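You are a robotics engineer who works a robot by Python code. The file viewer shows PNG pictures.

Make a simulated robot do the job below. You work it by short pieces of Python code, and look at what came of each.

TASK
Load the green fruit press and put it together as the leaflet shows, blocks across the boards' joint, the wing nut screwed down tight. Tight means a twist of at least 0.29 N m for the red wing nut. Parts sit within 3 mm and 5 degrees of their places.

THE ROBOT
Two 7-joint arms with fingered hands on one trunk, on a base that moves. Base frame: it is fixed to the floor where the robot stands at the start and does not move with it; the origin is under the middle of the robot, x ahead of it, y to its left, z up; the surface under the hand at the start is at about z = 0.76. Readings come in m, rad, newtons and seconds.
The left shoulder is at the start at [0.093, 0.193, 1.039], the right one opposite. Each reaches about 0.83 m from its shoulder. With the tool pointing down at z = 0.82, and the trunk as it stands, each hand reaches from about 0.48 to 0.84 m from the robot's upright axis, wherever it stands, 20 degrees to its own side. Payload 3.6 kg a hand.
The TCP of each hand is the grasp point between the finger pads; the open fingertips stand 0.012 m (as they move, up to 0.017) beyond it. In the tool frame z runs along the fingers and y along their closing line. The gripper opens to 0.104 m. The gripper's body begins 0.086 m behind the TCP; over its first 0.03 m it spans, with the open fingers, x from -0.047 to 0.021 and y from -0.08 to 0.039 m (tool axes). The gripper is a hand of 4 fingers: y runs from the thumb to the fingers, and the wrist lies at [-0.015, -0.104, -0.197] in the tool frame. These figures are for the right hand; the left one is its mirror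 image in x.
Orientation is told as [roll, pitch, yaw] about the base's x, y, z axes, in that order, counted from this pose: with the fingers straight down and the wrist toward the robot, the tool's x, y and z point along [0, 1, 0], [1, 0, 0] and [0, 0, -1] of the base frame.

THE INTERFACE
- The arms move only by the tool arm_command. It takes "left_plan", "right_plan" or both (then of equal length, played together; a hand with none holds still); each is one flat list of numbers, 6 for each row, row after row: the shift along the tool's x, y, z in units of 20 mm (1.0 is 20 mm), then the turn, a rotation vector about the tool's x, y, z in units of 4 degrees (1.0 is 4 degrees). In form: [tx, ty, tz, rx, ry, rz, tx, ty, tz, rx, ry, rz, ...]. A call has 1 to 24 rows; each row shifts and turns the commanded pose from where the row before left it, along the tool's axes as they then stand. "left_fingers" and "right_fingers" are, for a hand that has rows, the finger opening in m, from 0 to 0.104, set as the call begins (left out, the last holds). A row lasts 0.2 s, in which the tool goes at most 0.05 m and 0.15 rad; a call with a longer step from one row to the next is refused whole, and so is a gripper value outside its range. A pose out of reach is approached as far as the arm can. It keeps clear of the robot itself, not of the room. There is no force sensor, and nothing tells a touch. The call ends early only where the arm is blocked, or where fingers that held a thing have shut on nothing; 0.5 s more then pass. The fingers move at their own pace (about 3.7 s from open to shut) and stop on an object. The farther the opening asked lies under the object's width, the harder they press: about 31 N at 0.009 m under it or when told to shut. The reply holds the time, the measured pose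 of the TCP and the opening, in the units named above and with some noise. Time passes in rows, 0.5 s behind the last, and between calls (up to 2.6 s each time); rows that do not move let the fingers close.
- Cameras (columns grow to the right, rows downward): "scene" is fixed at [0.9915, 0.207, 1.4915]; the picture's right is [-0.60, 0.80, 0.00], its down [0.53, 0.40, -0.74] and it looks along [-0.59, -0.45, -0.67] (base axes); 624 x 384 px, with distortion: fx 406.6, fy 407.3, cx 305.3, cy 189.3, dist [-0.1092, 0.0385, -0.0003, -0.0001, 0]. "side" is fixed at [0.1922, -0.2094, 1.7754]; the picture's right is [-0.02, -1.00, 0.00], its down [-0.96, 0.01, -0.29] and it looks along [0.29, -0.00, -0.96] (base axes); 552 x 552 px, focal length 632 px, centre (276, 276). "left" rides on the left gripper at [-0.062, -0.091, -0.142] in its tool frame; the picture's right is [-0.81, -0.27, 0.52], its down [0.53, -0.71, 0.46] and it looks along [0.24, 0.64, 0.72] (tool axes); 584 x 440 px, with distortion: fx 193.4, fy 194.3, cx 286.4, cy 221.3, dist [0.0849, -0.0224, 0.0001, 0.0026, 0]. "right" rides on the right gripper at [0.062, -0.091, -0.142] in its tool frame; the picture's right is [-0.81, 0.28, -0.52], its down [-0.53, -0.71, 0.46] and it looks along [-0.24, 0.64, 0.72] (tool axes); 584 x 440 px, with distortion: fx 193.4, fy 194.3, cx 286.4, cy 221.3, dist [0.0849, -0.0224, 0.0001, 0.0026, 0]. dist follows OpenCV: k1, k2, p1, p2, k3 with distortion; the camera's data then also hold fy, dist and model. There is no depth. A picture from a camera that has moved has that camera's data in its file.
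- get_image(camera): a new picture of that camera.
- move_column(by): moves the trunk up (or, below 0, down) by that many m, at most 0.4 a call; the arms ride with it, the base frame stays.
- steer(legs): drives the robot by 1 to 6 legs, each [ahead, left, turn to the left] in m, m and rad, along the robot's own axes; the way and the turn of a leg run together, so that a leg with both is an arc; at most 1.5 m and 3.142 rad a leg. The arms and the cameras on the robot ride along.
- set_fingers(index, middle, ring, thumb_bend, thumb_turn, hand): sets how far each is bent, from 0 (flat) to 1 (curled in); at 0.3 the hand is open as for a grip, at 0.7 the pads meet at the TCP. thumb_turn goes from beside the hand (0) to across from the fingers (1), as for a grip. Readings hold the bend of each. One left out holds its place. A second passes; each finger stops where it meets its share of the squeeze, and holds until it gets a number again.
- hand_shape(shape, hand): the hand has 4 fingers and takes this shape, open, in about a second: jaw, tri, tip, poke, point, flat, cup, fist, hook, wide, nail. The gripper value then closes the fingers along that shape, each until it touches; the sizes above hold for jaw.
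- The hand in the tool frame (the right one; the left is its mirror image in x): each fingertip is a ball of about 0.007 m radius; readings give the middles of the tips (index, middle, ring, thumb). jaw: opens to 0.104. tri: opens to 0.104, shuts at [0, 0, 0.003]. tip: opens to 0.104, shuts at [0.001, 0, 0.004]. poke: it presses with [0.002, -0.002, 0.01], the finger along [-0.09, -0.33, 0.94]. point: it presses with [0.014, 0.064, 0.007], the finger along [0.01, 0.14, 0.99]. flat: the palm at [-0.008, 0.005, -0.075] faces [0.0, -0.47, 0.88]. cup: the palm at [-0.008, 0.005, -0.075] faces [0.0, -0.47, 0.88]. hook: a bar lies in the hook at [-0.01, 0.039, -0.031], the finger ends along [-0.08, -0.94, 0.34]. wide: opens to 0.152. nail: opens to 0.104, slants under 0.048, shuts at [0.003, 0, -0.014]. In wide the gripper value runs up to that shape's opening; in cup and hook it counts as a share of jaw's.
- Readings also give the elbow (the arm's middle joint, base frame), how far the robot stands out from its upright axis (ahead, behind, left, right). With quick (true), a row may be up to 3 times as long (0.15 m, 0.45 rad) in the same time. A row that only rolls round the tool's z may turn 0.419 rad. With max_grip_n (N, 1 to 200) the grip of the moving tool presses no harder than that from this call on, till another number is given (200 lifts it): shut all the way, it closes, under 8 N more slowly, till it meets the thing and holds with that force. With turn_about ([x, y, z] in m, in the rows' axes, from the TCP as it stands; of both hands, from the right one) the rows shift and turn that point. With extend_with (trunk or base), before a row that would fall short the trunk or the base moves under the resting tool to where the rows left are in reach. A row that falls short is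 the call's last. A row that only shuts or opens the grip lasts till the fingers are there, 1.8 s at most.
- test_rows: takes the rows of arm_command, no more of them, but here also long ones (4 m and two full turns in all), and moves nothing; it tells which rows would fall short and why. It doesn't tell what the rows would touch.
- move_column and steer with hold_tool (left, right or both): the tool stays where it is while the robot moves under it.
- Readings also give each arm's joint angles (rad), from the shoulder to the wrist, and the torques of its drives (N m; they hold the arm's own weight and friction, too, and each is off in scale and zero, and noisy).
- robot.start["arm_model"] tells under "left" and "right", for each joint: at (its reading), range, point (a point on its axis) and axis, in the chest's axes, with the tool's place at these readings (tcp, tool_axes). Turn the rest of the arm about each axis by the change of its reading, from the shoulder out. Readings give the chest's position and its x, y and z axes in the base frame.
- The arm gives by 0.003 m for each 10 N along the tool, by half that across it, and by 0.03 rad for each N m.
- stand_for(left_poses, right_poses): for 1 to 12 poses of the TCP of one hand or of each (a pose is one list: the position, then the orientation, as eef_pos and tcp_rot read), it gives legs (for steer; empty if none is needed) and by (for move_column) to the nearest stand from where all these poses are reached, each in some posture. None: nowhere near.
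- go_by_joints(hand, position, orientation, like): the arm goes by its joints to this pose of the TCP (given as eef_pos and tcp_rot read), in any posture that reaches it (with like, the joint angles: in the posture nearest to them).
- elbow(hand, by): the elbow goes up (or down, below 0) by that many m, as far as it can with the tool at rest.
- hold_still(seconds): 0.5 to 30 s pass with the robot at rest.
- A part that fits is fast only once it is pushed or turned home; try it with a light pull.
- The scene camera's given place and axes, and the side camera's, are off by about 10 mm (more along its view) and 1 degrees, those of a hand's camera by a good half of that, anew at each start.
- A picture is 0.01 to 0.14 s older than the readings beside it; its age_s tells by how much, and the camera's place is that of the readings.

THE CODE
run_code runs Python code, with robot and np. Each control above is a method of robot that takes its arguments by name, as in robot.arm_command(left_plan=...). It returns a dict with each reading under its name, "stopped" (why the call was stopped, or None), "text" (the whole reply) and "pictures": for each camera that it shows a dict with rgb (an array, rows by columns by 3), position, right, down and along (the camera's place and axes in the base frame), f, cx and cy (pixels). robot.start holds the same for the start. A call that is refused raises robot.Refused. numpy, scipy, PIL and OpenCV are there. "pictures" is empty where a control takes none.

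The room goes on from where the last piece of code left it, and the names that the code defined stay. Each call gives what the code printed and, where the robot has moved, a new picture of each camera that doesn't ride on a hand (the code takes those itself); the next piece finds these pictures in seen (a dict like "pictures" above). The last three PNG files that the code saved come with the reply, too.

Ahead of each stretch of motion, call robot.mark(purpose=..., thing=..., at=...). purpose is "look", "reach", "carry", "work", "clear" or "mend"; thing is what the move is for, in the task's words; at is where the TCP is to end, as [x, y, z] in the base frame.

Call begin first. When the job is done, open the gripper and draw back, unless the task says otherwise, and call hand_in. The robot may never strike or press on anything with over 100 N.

Request:
begin()

```text
The code runs in /workdir/runs/start0.
t: 0.0
left_eef_pos: [0.482, -0.0557, 1.0629]
left_tcp_rot: [0.0, -0.001, 0.0]
left_width: 0.1038
left_shape: jaw
left_bend: [0.3, 0.3, 0.3, 0.3, 0.97]
left_fingertips: [[-0.0066, 0.0584, 0.0032], [0.0107, 0.0593, 0.0031], [0.0283, 0.0598, 0.0], [-0.0001, -0.0582, 0.0022]]
left_joint angles: [2.447, 0.161, -1.101, 1.752, 1.222, -2.011, 1.419]
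left_joint torques: [13.83, 1.84, 4.53, -1.07, -0.71, -0.05, -0.18]
left_elbow: [0.3928, 0.2158, 1.1295]
right_eef_pos: [0.3405, -0.3661, 1.0294]
right_tcp_rot: [0.0, -0.002, -0.001]
right_width: 0.1036
right_shape: jaw
right_bend: [0.3, 0.3, 0.3, 0.3, 0.97]
right_fingertips: [[0.0061, 0.0575, 0.0029], [-0.012, 0.0589, 0.0042], [-0.0281, 0.0595, 0.0002], [0.0003, -0.0594, 0.0025]]
right_joint angles: [0.613, 1.361, 1.011, 2.288, 1.67, -1.934, 0.578]
right_joint torques: [3.5, 11.35, 3.94, -2.28, -0.2, 0.64, 0.15]
right_elbow: [0.108, -0.5008, 0.9965]
trunk travel left (down, up): [-0.267, 0.269]
robot x, y, heading: [0.0011, 0.0006, 0.001]
stands out: [0.558, 0.289, 0.278, 0.571]
chest position: [0.0764, -0.0007, 1.0511]
chest axes: [[0.8101, 0.0, -0.5862], [0.0, 1.0, 0.0], [0.5862, 0.0, 0.8101]]
at 0 s; pictures: scene, side
```

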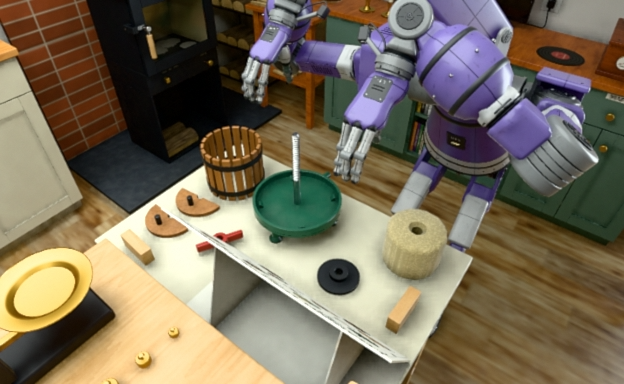

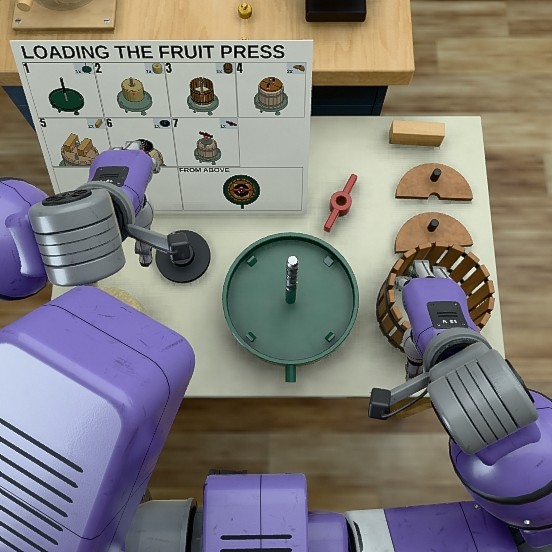

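```python
from PIL import Image
import cv2, json
def save(a,name,s=1,box=None):
    a=np.asarray(a)
    if box: a=a[box[1]:box[3],box[0]:box[2]]
    im=Image.fromarray(a.astype(np.uint8)); im=im.resize((int(im.width*s),int(im.height*s)),Image.LANCZOS); im.save(name)
print(robot.start.keys())
P=robot.start['pictures']
for k,v in P.items(): print(k,{a:b for a,b in v.items() if a!='rgb'})
save(P['side']['rgb'],'a.png',4,(0,30,320,230))
L=robot.get_image(camera='left'); R=robot.get_image(camera='right')
print(L['text'])
save(L['pictures']['left']['rgb'],'l.png',2); save(R['pictures']['right']['rgb'],'r.png',2)
print(robot.start['arm_model'])
```

```text
dict_keys(['stopped', 'text', 't', 'left_eef_pos', 'left_tcp_rot', 'left_width', 'left_shape', 'left_bend', 'left_fingertips', 'left_joint angles', 'left_joint torques', 'left_elbow', 'right_eef_pos', 'right_tcp_rot', 'right_width', 'right_shape', 'right_bend', 'right_fingertips', 'right_joint angles', 'right_joint torques', 'right_elbow', 'trunk travel left (down, up)', 'robot x, y, heading', 'stands out', 'chest position', 'chest axes', 'pictures', 'arm_model'])
scene {'position': array([0.9915, 0.207 , 1.4915]), 'right': array([-0.6021,  0.7984,  0.    ]), 'down': array([ 0.5331,  0.402 , -0.7444]), 'along': array([-0.5944, -0.4482, -0.6677]), 'f': 406.6, 'cx': 305.3, 'cy': 189.3, 'fy': 407.3, 'dist': array([-1.092e-01,  3.850e-02, -3.000e-04, -1.000e-04,  0.000e+00]), 'model': 'radial', 'age_s': 0.083}
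right {'position': array([ 0.2518, -0.3044,  1.1736]), 'right': array([ 0.2754, -0.8094,  0.5187]), 'down': array([-0.7134, -0.5337, -0.4541]), 'along': array([ 0.6444, -0.245 , -0.7244]), 'f': 193.4, 'cx': 286.4, 'cy': 221.3, 'fy': 194.3, 'dist': array([ 0.0849, -0.0224,  0.0001,  0.0026,  0.    ]), 'model': 'radial', 'age_s': 0.036}
left {'position': array([ 0.3913, -0.1187,  1.206 ]), 'right': array([-0.275 , -0.8097, -0.5185]), 'down': array([-0.7132,  0.5334, -0.4547]), 'along': array([ 0.6448,  0.2447, -0.7242]), 'f': 193.4, 'cx': 286.4, 'cy': 221.3, 'fy': 194.3, 'dist': array([ 0.0849, -0.0224,  0.0001,  0.0026,  0.    ]), 'model': 'radial', 'age_s': 0.045}
side {'position': array([ 0.1922, -0.2094,  1.7754]), 'right': array([-0.0155, -0.9999,  0.    ]), 'down': array([-0.9579,  0.0148, -0.2869]), 'along': array([ 0.2868, -0.0044, -0.958 ]), 'f': 632.3, 'cx': 276.0, 'cy': 276.0, 'age_s': 0.078}
taken
{'left': {'at': [2.44678, 0.15987, -1.10148, 1.75144, 1.22191, -2.0101, 1.4193], 'range': [[-1.15192, 2.96706], [-0.40143, 2.56563], [-2.56563, 2.56563], [0.03491, 2.51327], [-2.86234, 2.86234], [-2.00713, 2.00713], [-3.00197, 3.00197]], 'point': [[0.02, 0.1246, 0.0], [0.02, 0.1926, 0.0], [0.0792, 0.2075, 0.071], [0.2097, 0.2166, 0.2482], [0.1928, 0.1341, 0.2957], [0.1211, -0.0411, 0.3458], [0.1737, -0.0411, 0.3296]], 'axis': [[0.0, -1.0, 0.0], [-0.7682, 0.0, 0.6402], [-0.632, -0.1592, -0.7584], [0.7313, -0.4465, -0.5156], [0.3659, 0.8948, -0.2559], [-0.291, -0.1512, -0.9447], [-0.9557, -0.0003, 0.2944]], 'slides': [False, False, False, False, False, False, False], 'tcp': [0.3213, -0.0561, 0.2472], 'tool_axes': [[-0.0003, 1.0, -0.0002], [0.8103, 0.0004, 0.5861], [0.5861, 0.0, -0.8103]]}, 'right': {'at': [0.61209, 1.36153, 1.01055, 2.28743, 1.66976, -1.93435, 0.57701],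 'range': [[-1.15192, 2.96706], [-0.40143, 2.56563], [-2.56563, 2.56563], [0.03491, 2.51327], [-2.86234, 2.86234], [-2.00713, 2.00713], [-3.00197, 3.00197]], 'point': [[0.02, -0.1246, 0.0], [0.02, -0.1926, 0.0], [0.0312, -0.2842, -0.0159], [0.056, -0.5029, -0.0244], [0.0478, -0.4808, 0.0694], [0.0264, -0.381, 0.2365], [0.0789, -0.381, 0.2203]], 'axis': [[0.0, -1.0, 0.0], [-0.8185, 0.0, -0.5745], [0.1193, -0.9782, -0.17], [-0.992, -0.1104, -0.0612], [-0.1094, 0.5098, 0.8533], [0.1607, -0.8381, 0.5213], [0.9557, 0.0002, -0.2943]], 'slides': [False, False, False, False, False, False, False], 'tcp': [0.2266, -0.3659, 0.1379], 'tool_axes': [[-0.0002, 1.0, 0.0001], [0.8102, 0.0001, 0.5862], [0.5862, 0.0002, -0.8102]]}}
at 0 s; pictures: a.png, l.png, r.png
```

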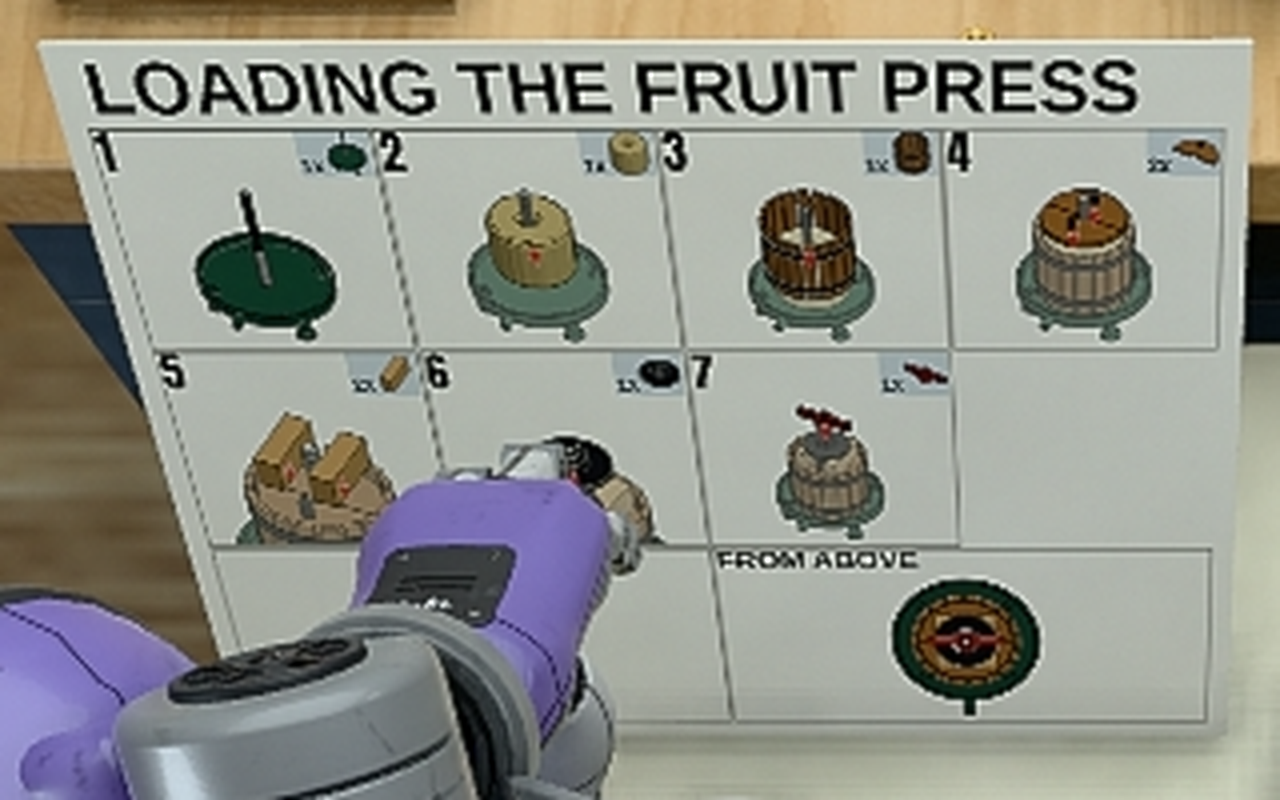

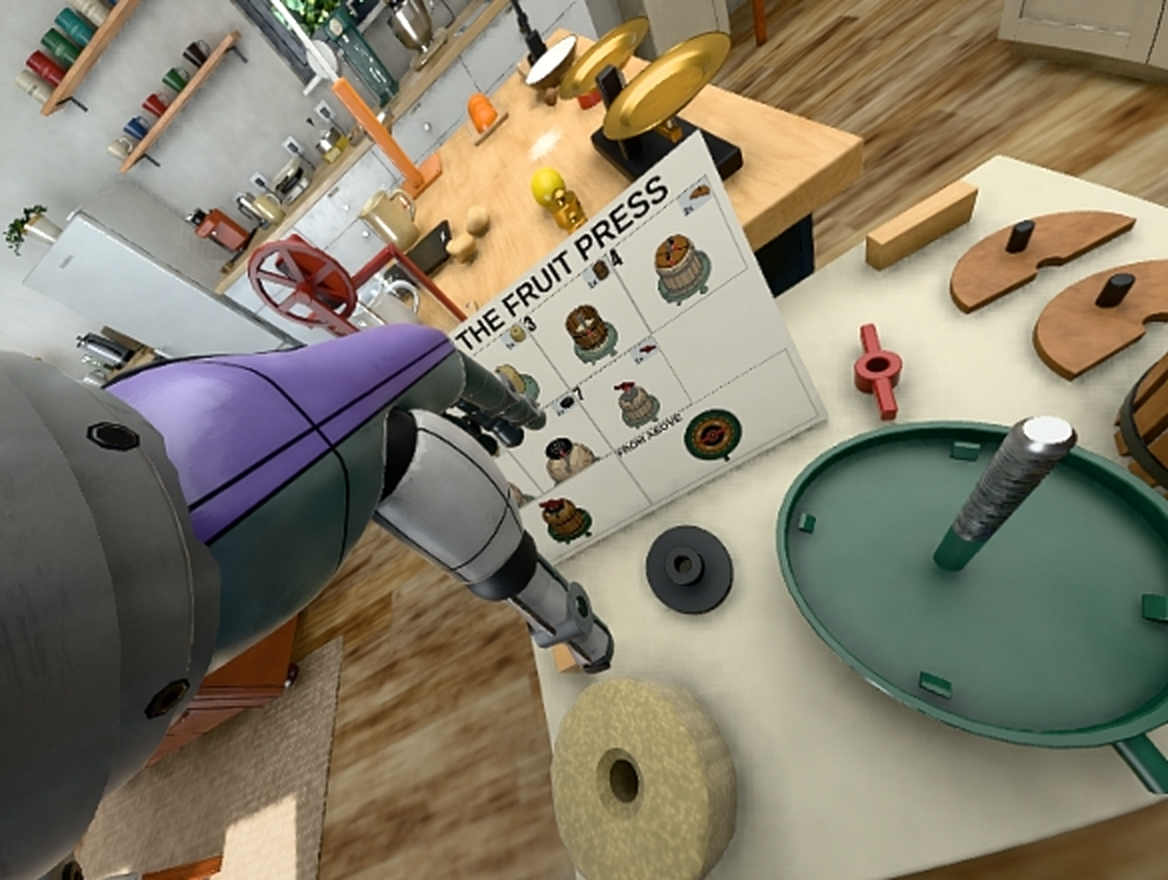

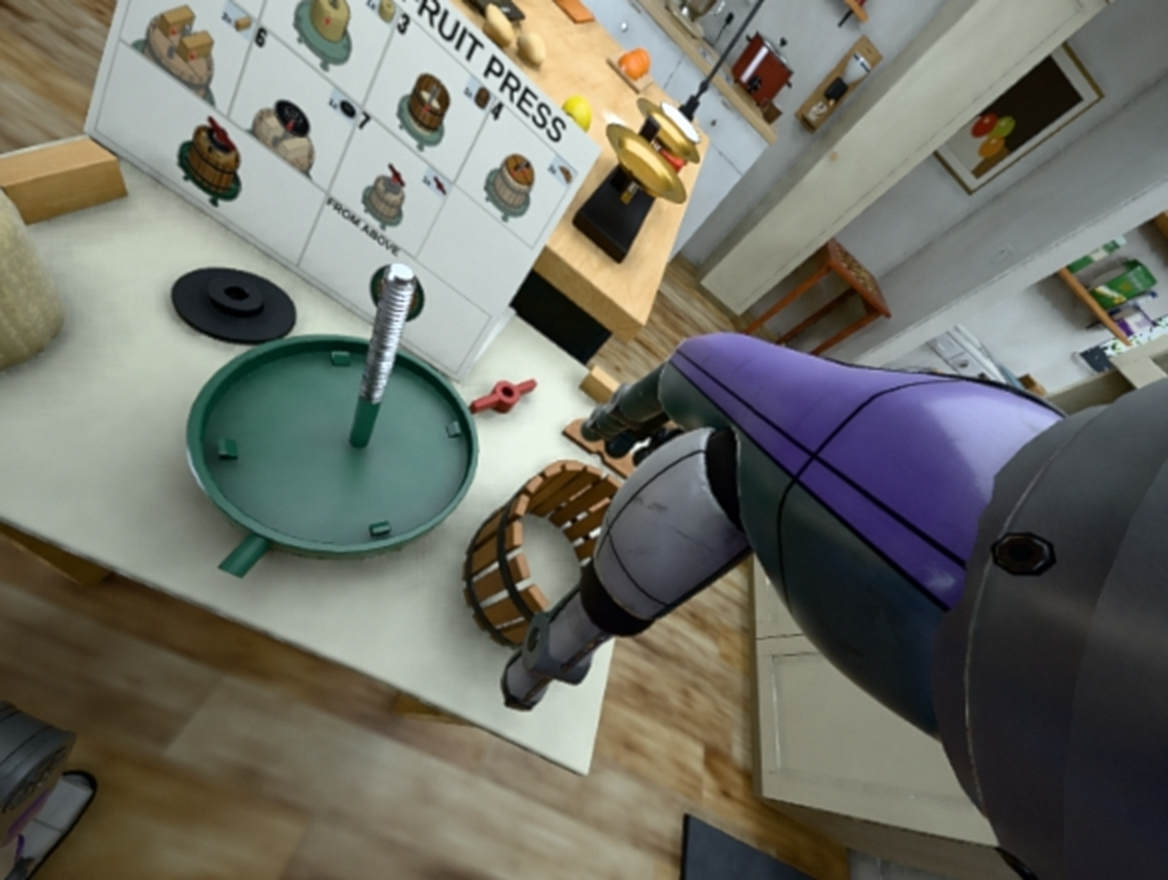

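```python
def grab(cam,n=1):
    acc=None
    for i in range(n):
        r=robot.get_image(camera=cam); p=r['pictures'][cam]
        acc=p['rgb'].astype(float) if acc is None else acc+p['rgb']
    p=dict(p); p['rgb']=acc/n
    return p
S0=grab('scene',8); D0=grab('side',8); L0=grab('left',8); R0=grab('right',8)
print(robot.get_image(camera='side').get('t'))
save(S0['rgb'],'a.png',4,(100,110,380,320))
save(S0['rgb'],'b.png',5,(280,180,500,384))
save(D0['rgb'],'c.png',4,(200,100,520,410))
```

```text
None
at 0 s; pictures: a.png, b.png, c.png
```

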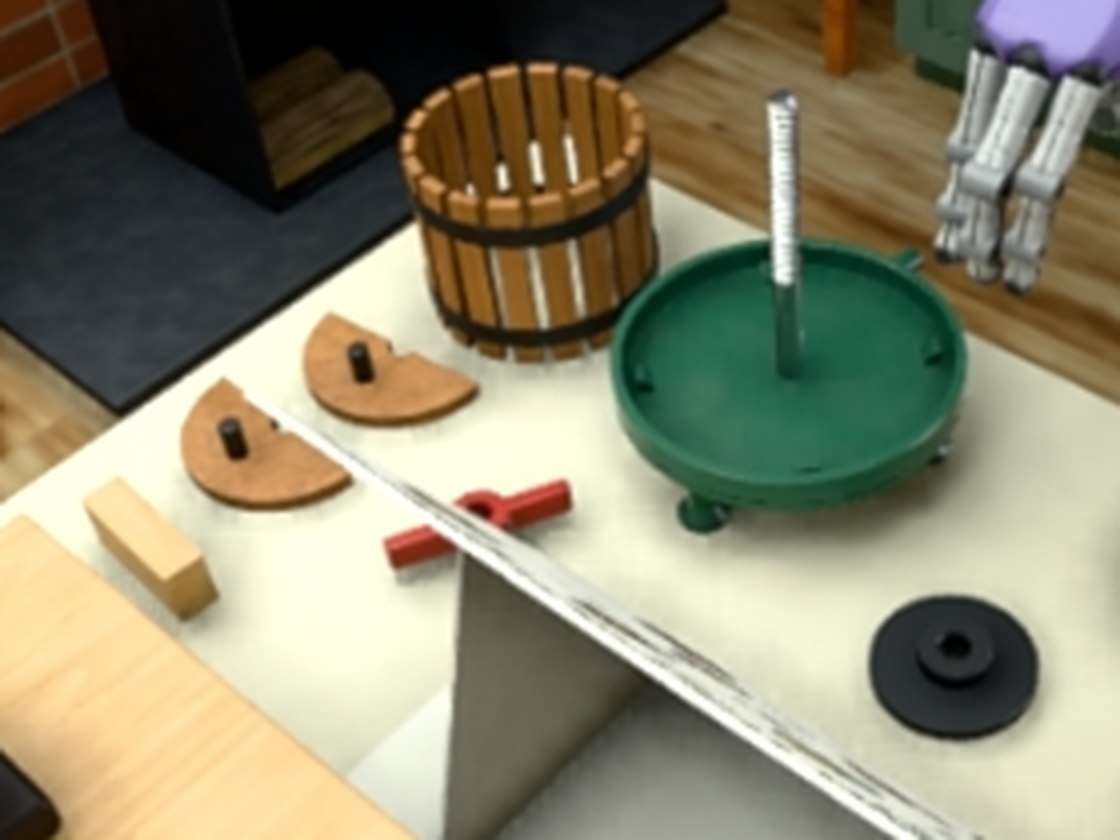

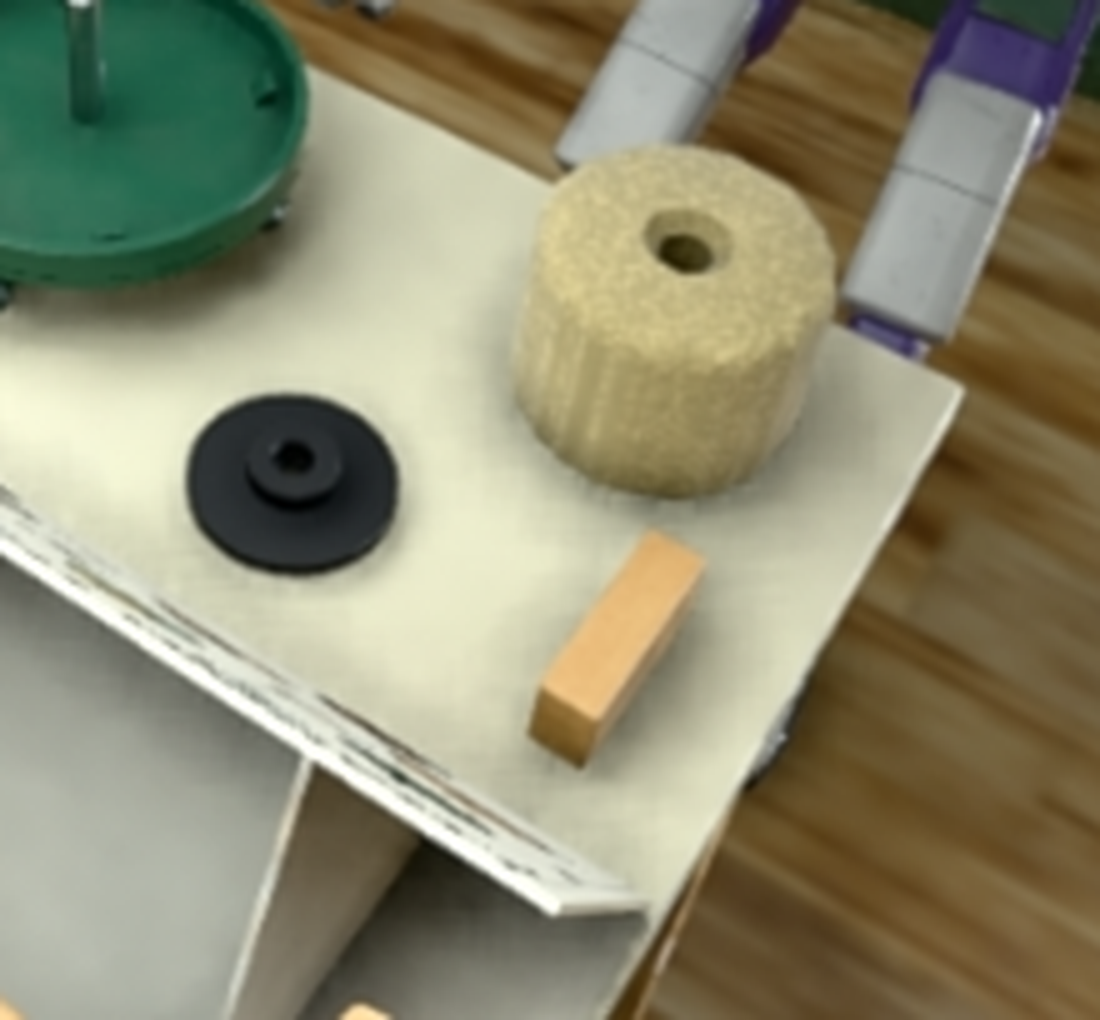

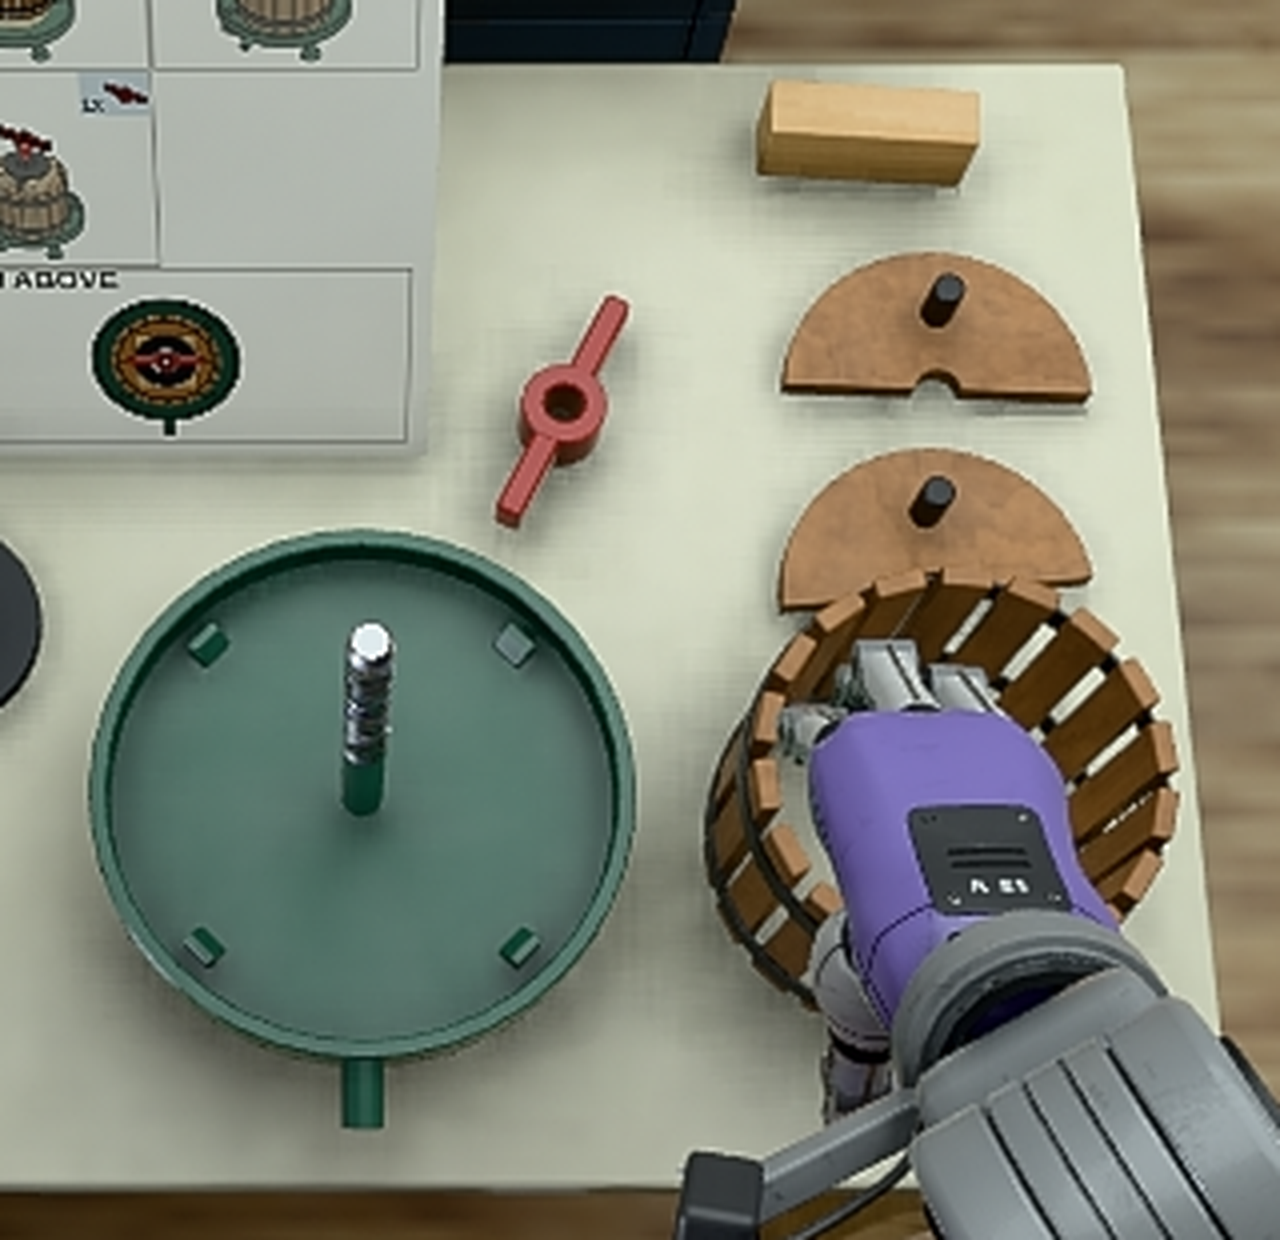

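```python
save(D0['rgb'],'a.png',10,(40,110,160,180))
save(D0['rgb'],'b.png',10,(170,115,290,220))
save(D0['rgb'],'c.png',10,(170,55,310,125))
```

```text
at 0 s; pictures: a.png, b.png, c.png
```

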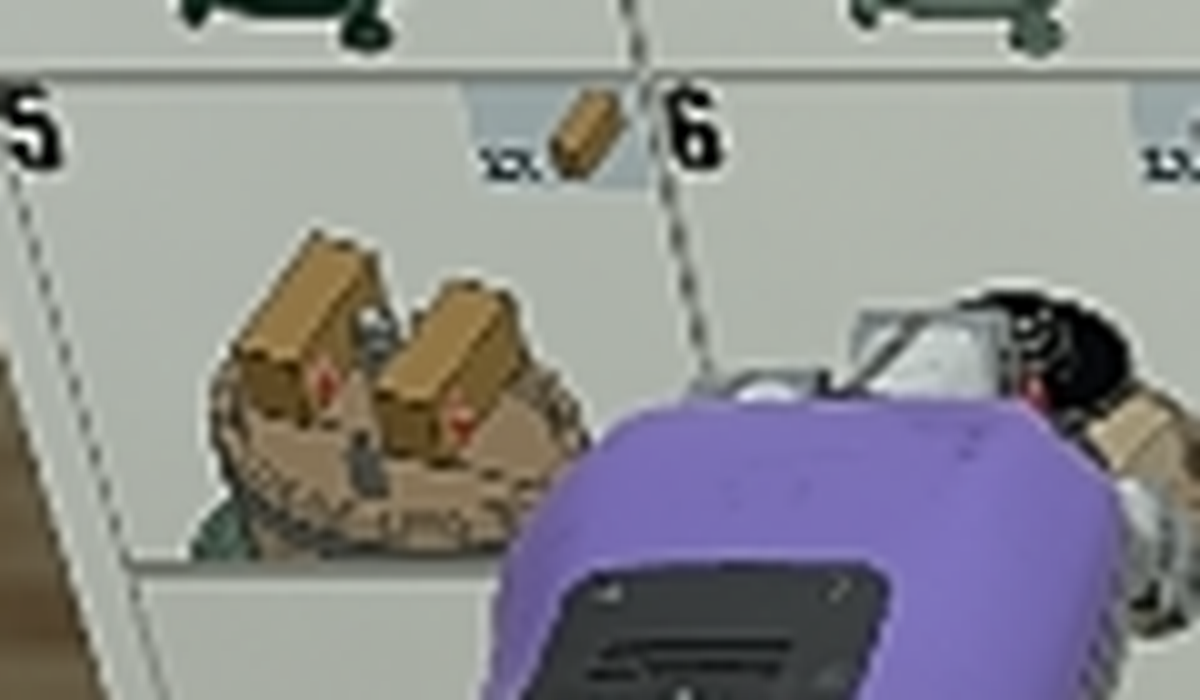

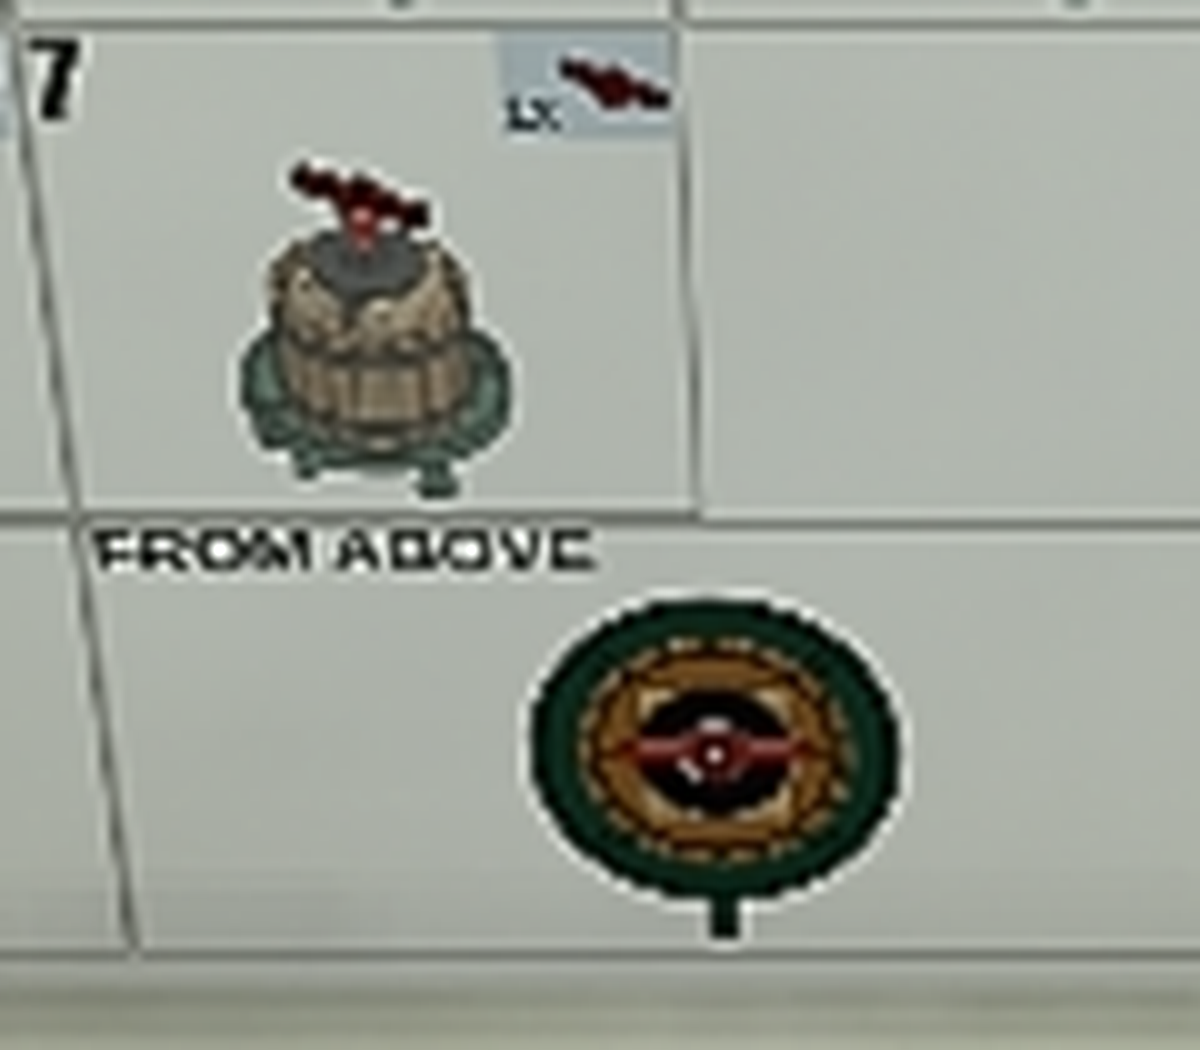

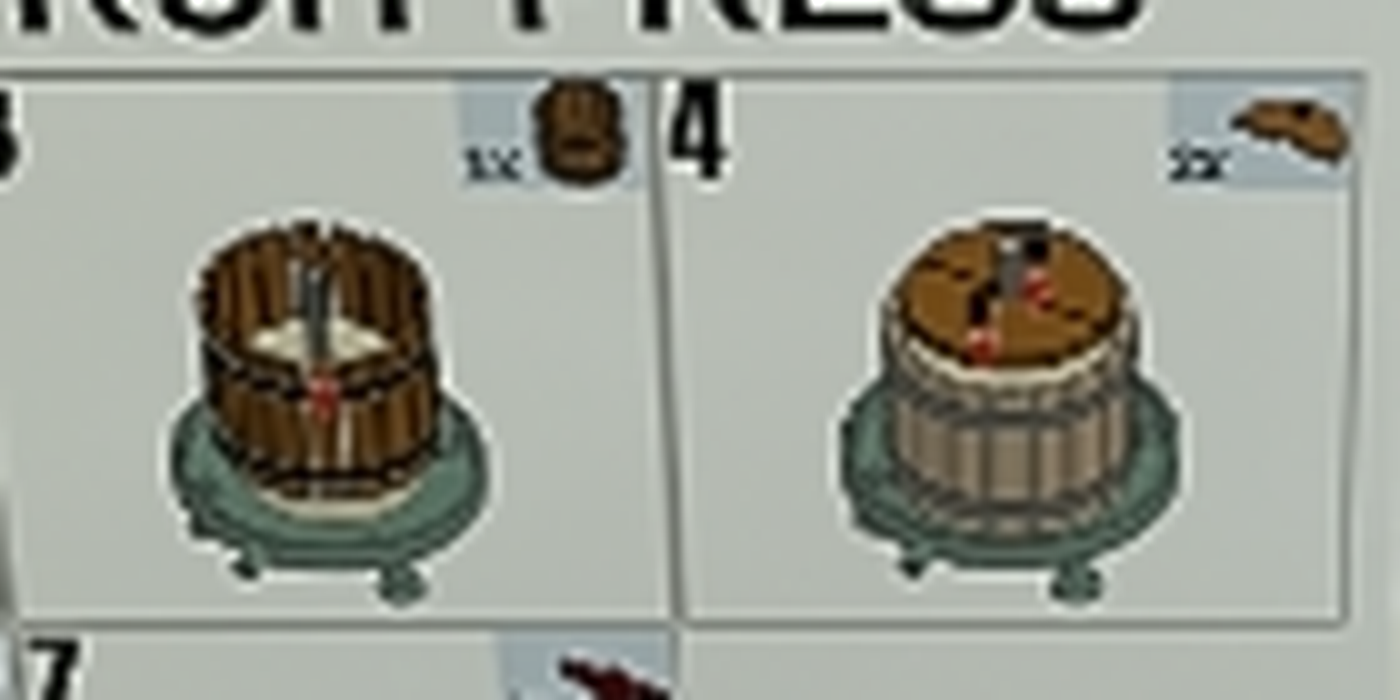

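```python
save(L0['rgb'],'a.png',5,(370,60,584,280))
save(L0['rgb'],'b.png',4,(250,190,584,440))
save(R0['rgb'],'c.png',4,(0,0,330,330))
```

```text
at 0 s; pictures: a.png, b.png, c.png
```

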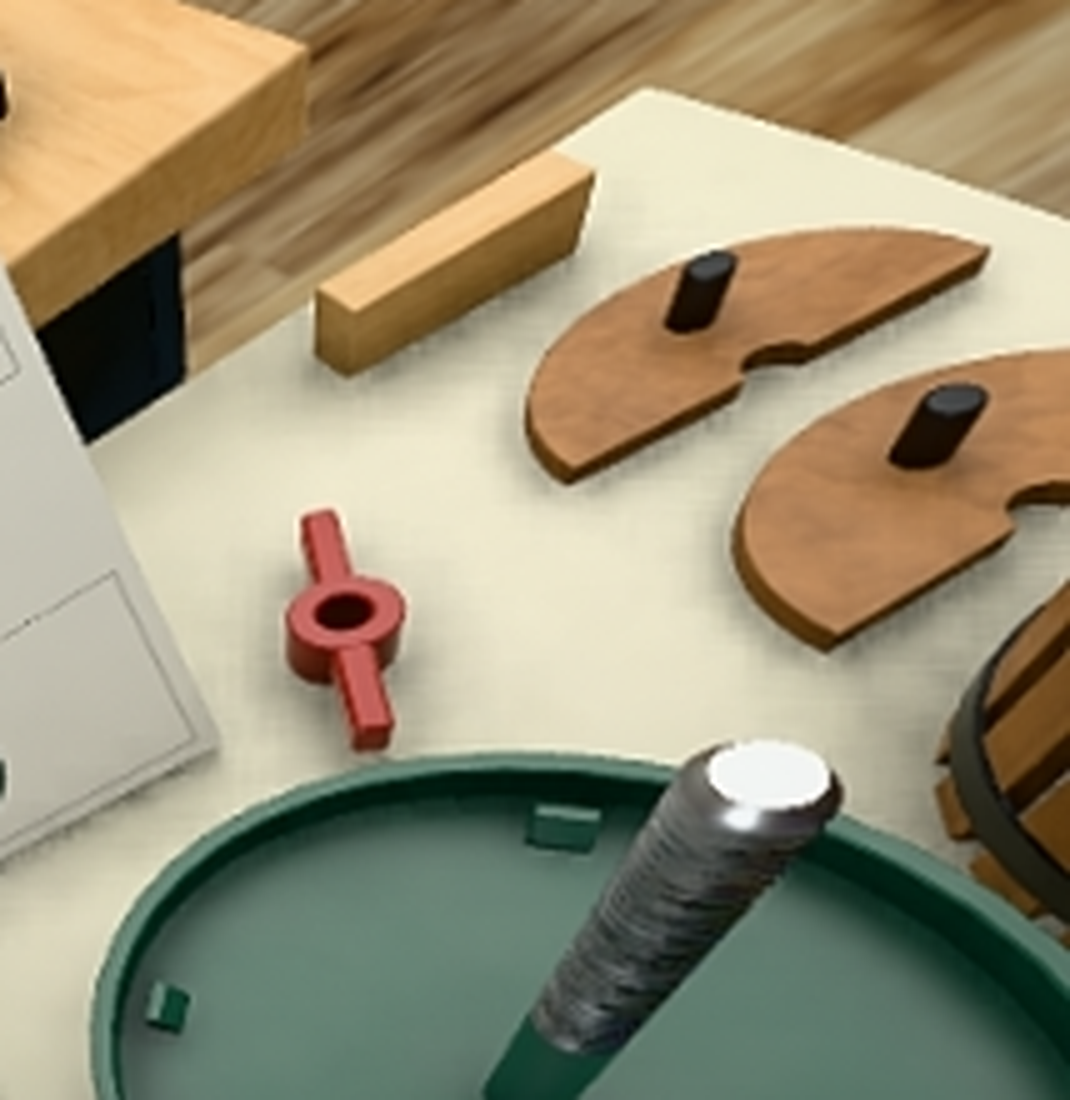

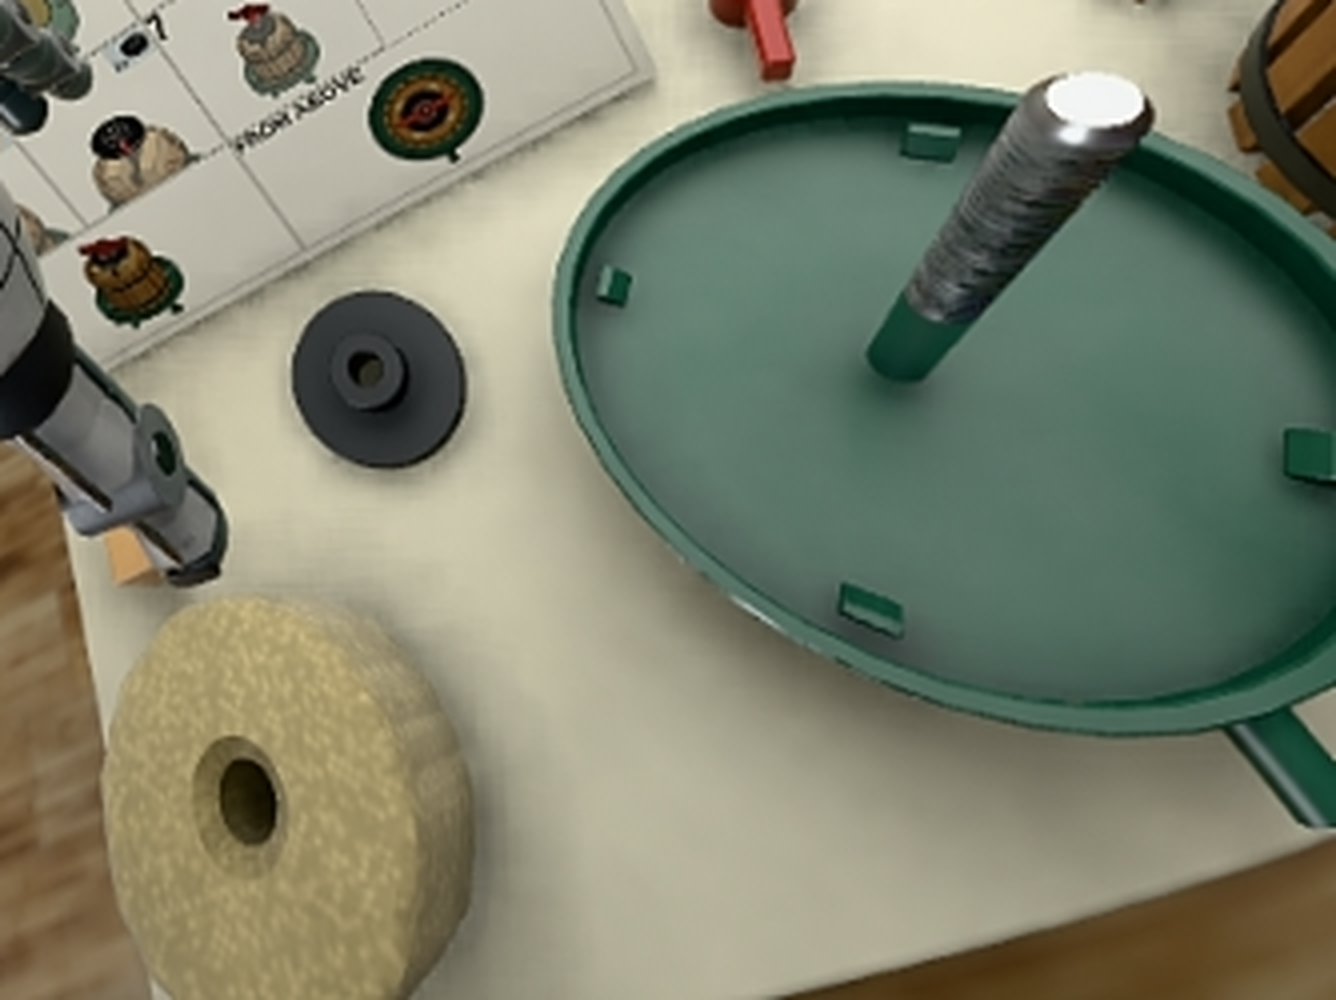

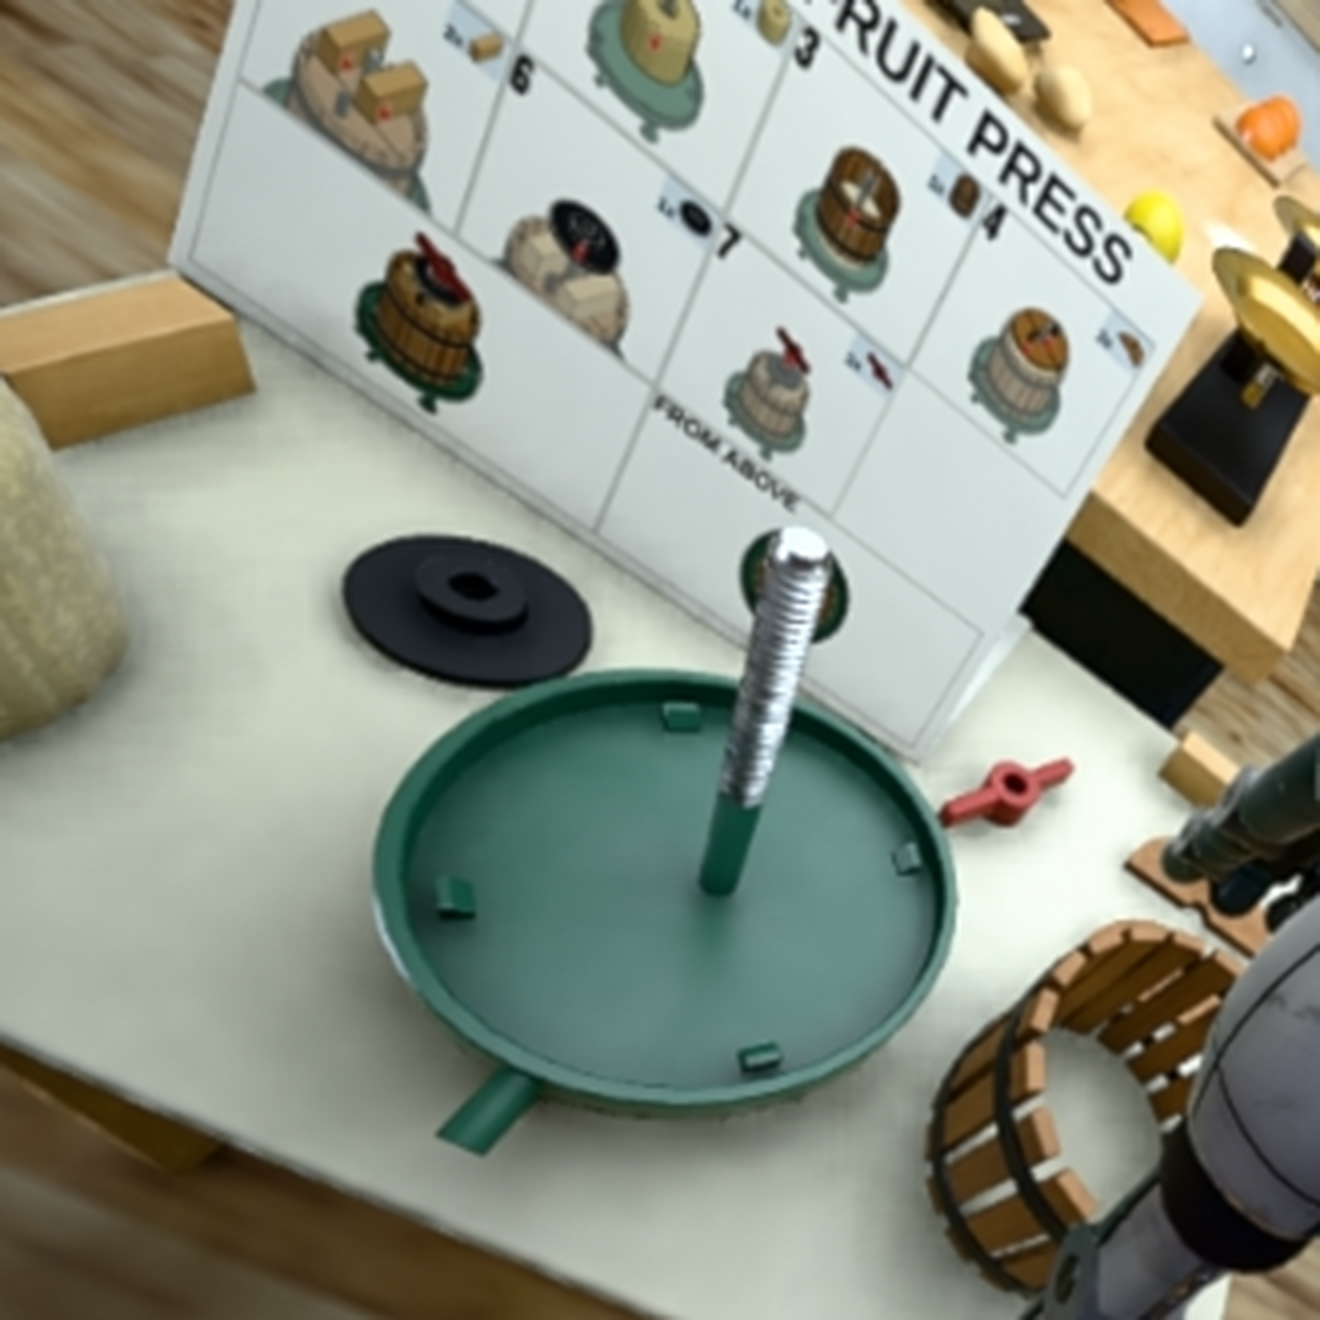

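```python
from scipy.spatial.transform import Rotation as Rot
from scipy.optimize import least_squares
np.set_printoptions(precision=4,suppress=True,linewidth=160)
def camR(p):
    M=np.array([p['right'],p['down'],p['along']]).T
    u,_,vt=np.linalg.svd(M); return u@vt
CORR={k:np.zeros(6) for k in ['scene','side','left','right']}
def pose(p,c=None):
    c=CORR[p['name']] if c is None else c
    R=camR(p); return np.array(p['position'])+R@c[:3], R@Rot.from_rotvec(c[3:]).as_matrix()
def proj(p,X,c=None):
    t,R=pose(p,c); Y=(np.atleast_2d(X)-t)@R
    x=Y[:,0]/Y[:,2]; y=Y[:,1]/Y[:,2]
    if 'dist' in p:
        k1,k2,p1,p2,k3=p['dist']; r2=x*x+y*y; g=1+k1*r2+k2*r2**2+k3*r2**3
        x,y=x*g+2*p1*x*y+p2*(r2+2*x*x), y*g+p1*(r2+2*y*y)+2*p2*x*y
    return np.c_[p['f']*x+p['cx'],p.get('fy',p['f'])*y+p['cy']]
def ray(p,uv):
    t,R=pose(p); K=np.array([[p['f'],0,p['cx']],[0,p.get('fy',p['f']),p['cy']],[0,0,1]])
    q=cv2.undistortPointsIter(np.array([[uv]],float),K,np.array(p.get('dist',np.zeros(5))),None,None,(3,100,1e-9))[0,0]
    d=R@np.r_[q,1]; return t,d/np.linalg.norm(d)
def onz(p,uv,z):
    t,d=ray(p,uv); return t+d*(z-t[2])/d[2]
def tri(*obs):
    A=np.zeros((3,3));b=np.zeros(3)
    for p,uv in obs:
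        t,d=ray(p,uv); M=np.eye(3)-np.outer(d,d);A+=M;b+=M@t
    X=np.linalg.solve(A,b)
    r=least_squares(lambda X:np.concatenate([proj(p,X)[0]-uv for p,uv in obs]),X)
    return r.x
_g=grab
def grab(cam,n=4):
    p=_g(cam,n); p['name']=cam; return p
S0['name']='scene';D0['name']='side';L0['name']='left';R0['name']='right'
OBS=[]
def add(p,box,s,d):
    for k,(U,V) in d.items(): OBS.append((k,p,np.array([box[0]+U/s,box[1]+V/s])))
add(S0,(100,110),4,dict(sp=(783,97),sb=(790,368),bRmm=(118,478),bRpm=(86,497),bRpp=(168,578),bRmp=(202,557),bRpp0=(183,620),bRmp0=(218,597),k1=(231,426),k2=(358,349),b1m=(224,378),b2m=(329,312),b2p=(478,383),nut=(481,507)))
add(S0,(280,180),5,dict(pl=(294,458),pulp=(688,241),bLpp=(597,720),bLpm=(543,685),bLpm0=(529,735)))
add(D0,(200,100),4,dict(sp=(371,641),sb=(361,797),bRpp=(774,80),bRpm=(979,92),bRmm=(977,143),bRmp=(771,132),bRmp0=(757,175),bRmm0=(960,186),k1=(948,287),k2=(938,491),b1p=(783,385),b1m=(1092,394),b2p=(780,607),b2m=(1092,577),nut=(565,402),tpm=(1123,65),lf1=(407,440),lf2=(411,268),lf3=(159,266)))
add(D0,(0,30),4,dict(lf4=(733,719),lf5=(713,547),lf6=(1216,349),lf7=(1227,128),lf8=(213,547)))
add(L0,(370,60),5,dict(sp=(769,773),bRpp=(317,290),bRpm=(555,150),bRmm=(596,174),bRmp=(352,311),bRpp0=(316,354),bRmp0=(348,378),bRmm0=(577,251),k1=(711,265),k2=(955,400),b1p=(571,467),b1m=(991,246),b2p=(835,633),nut=(345,610),tpm=(648,86),lf1=(194,738),lf2=(114,570)))
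add(L0,(250,190),4,dict(sb=(897,355),pl=(367,370),pulp=(240,806),lf4=(303,248),lf5=(229,144),lf3=(383,49)))
add(R0,(0,0),4,dict(sp=(803,544),sb=(717,882),pl=(472,586),nut=(1015,783),bLpp=(175,274),bLpm=(235,318),bLpm0=(255,389),b2p=(1127,863),lf1=(913,748),lf2=(981,634),lf3=(832,514),lf4=(596,529),lf5=(654,386),lf6=(1064,497),lf8=(240,80)))
EXTRA=[]  # (pic, uv, known xyz, sigma_px)
names=['scene','side','left','right']
def BA(verbose=True):
    keys=sorted({k for k,_,_ in OBS if sum(o[0]==k for o in OBS)>1})
    X0=np.array([tri(*[(p,uv) for kk,p,uv in OBS if kk==k]) for k in keys])
    sig={'scene':[.006,.006,.012,.012,.012,.012],'side':[.006,.006,.012,.012,.012,.012],'left':[.0035]*3+[.007]*3,'right':[.0035]*3+[.007]*3}
    def f(x):
        C={n:x[6*i:6*i+6] for i,n in enumerate(names)}; X=dict(zip(keys,x[24:].reshape(-1,3)))
        r=[(proj(p,X[k],C[p['name']])[0]-uv)/0.5 for k,p,uv in OBS if k in X]
        r+=[(proj(p,Q,C[p['name']])[0]-uv)/s for p,uv,Q,s in EXTRA]
        r+=[C[n]/sig[n] for n in names]
        z=np.array([X[k][2] for k in keys if k.endswith('0') or k.startswith('t')]); r.append((z-z.mean())/0.0005)
        r.append((X['sp'][:2]-X['sb'][:2])/0.0003)
        return np.concatenate(r)
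    s=least_squares(f,np.r_[np.concatenate([CORR[n] for n in names]),X0.ravel()],loss='soft_l1',f_scale=2)
    for i,n in enumerate(names): CORR[n]=s.x[6*i:6*i+6]
    X=dict(zip(keys,s.x[24:].reshape(-1,3)))
    cov=np.linalg.inv(s.jac.T@s.jac); sd=np.sqrt(np.diag(cov))[24:].reshape(-1,3)
    if verbose:
        for n in names: print(n,CORR[n])
        for k,e in zip(keys,sd): print(k,X[k],e,[ (p['name'][:2],round(float(np.linalg.norm(proj(p,X[k])[0]-uv)),1)) for kk,p,uv in OBS if kk==k])
        print([ (p['name'][:2],(proj(p,Q)[0]-uv).round(1)) for p,uv,Q,s in EXTRA])
    return X
X=BA()
```

```text
scene [-0.0018  0.0033 -0.0006 -0.0009  0.0064  0.012 ]
side [-0.0011  0.0031 -0.004  -0.0011 -0.0054 -0.0006]
left [ 0.001   0.0023 -0.0041 -0.0034  0.0219 -0.0027]
right [ 0.0009 -0.0032  0.0032  0.006  -0.0068  0.0022]
b1m [ 0.6243 -0.5492  0.7687] [0.0045 0.0051 0.0062] [('sc', 0.3), ('si', 0.3), ('le', 0.4)]
b1p [ 0.6302 -0.4158  0.7703] [0.0045 0.0041 0.0065] [('si', 0.4), ('le', 0.4)]
b2m [ 0.5405 -0.5409  0.7685] [0.0041 0.005  0.0066] [('sc', 0.2), ('si', 0.1)]
b2p [ 0.5298 -0.4081  0.7714] [0.0037 0.0038 0.0062] [('sc', 0.5), ('si', 1.1), ('le', 0.4), ('ri', 27.1)]
bLpm [0.575  0.0914 0.7947] [0.0039 0.0041 0.0056] [('sc', 0.6), ('ri', 0.4)]
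bLpm0 [0.575  0.092  0.7578] [0.0039 0.0042 0.006 ] [('sc', 0.1), ('ri', 0.1)]
bLpp [0.5763 0.1167 0.7966] [0.0039 0.0043 0.0056] [('sc', 0.3), ('ri', 0.2)]
bRmm [ 0.7306 -0.5029  0.7955] [0.0052 0.0048 0.0058] [('sc', 0.2), ('si', 0.3), ('le', 0.3)]
bRmm0 [ 0.7301 -0.5041  0.7578] [0.0053 0.0048 0.006 ] [('si', 0.1), ('le', 0.1)]
bRmp [ 0.7382 -0.4137  0.7956] [0.0052 0.0041 0.0057] [('sc', 0.1), ('si', 0.4), ('le', 0.4)]
bRmp0 [ 0.7377 -0.4142  0.7578] [0.0052 0.0041 0.006 ] [('sc', 0.6), ('si', 0.4), ('le', 0.1)]
bRpm [ 0.7526 -0.5047  0.7981] [0.0054 0.0048 0.0058] [('sc', 0.5), ('si', 0.7), ('le', 0.6)]
bRpp [ 0.7611 -0.4153  0.7975] [0.0054 0.0041 0.0057] [('sc', 0.3), ('si', 0.6), ('le', 0.5)]
bRpp0 [ 0.7613 -0.4173  0.7579] [0.0055 0.0042 0.006 ] [('sc', 0.5), ('le', 0.3)]
k1 [ 0.6622 -0.4842  0.7953] [0.0047 0.0045 0.0058] [('sc', 0.4), ('si', 0.2), ('le', 0.3)]
k2 [ 0.5698 -0.472   0.7948] [0.004  0.0043 0.0059] [('sc', 0.0), ('si', 0.1), ('le', 0.1)]
lf1 [ 0.6087 -0.2533  0.7652] [0.0044 0.003  0.0067] [('si', 0.1), ('le', 0.2), ('ri', 0.1)]
lf2 [ 0.6515 -0.2537  0.8424] [0.0046 0.003  0.0057] [('si', 0.3), ('le', 0.5), ('ri', 0.6)]
lf3 [ 0.6532 -0.1506  0.8449] [0.0046 0.0029 0.0057] [('si', 0.2), ('le', 0.6), ('ri', 0.5)]
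lf4 [ 0.61   -0.0494  0.771 ] [0.0044 0.0034 0.0066] [('si', 0.2), ('le', 0.3), ('ri', 0.2)]
lf5 [ 0.6535 -0.0503  0.845 ] [0.0046 0.0034 0.0057] [('si', 0.5), ('le', 0.4), ('ri', 0.3)]
lf6 [ 0.6967 -0.2538  0.9207] [0.005 0.003 0.005] [('si', 0.1), ('ri', 0.2)]
lf8 [0.6585 0.1534 0.843 ] [0.0049 0.0051 0.0058] [('si', 0.1), ('ri', 0.1)]
nut [ 0.6147 -0.3191  0.7878] [0.0041 0.0032 0.0058] [('sc', 0.4), ('si', 0.4), ('le', 0.4), ('ri', 0.8)]
pl [ 0.5279 -0.0497  0.7777] [0.0035 0.0031 0.0057] [('sc', 0.4), ('le', 0.4), ('ri', 0.4)]
pulp [0.3885 0.0535 0.8568] [0.0031 0.0037 0.005 ] [('sc', 0.0), ('le', 0.0)]
sb [ 0.4381 -0.2291  0.8115] [0.0029 0.0025 0.0057] [('sc', 0.5), ('si', 0.1), ('le', 1.1), ('ri', 0.9)]
sp [ 0.438  -0.2291  1.0091] [0.0029 0.0025 0.0036] [('sc', 0.2), ('si', 0.2), ('le', 0.2), ('ri', 0.1)]
tpm [ 0.7897 -0.5834  0.7578] [0.0059 0.0056 0.006 ] [('si', 0.2), ('le', 0.3)]
[]
at 0 s; pictures: none, as the robot has not moved
```

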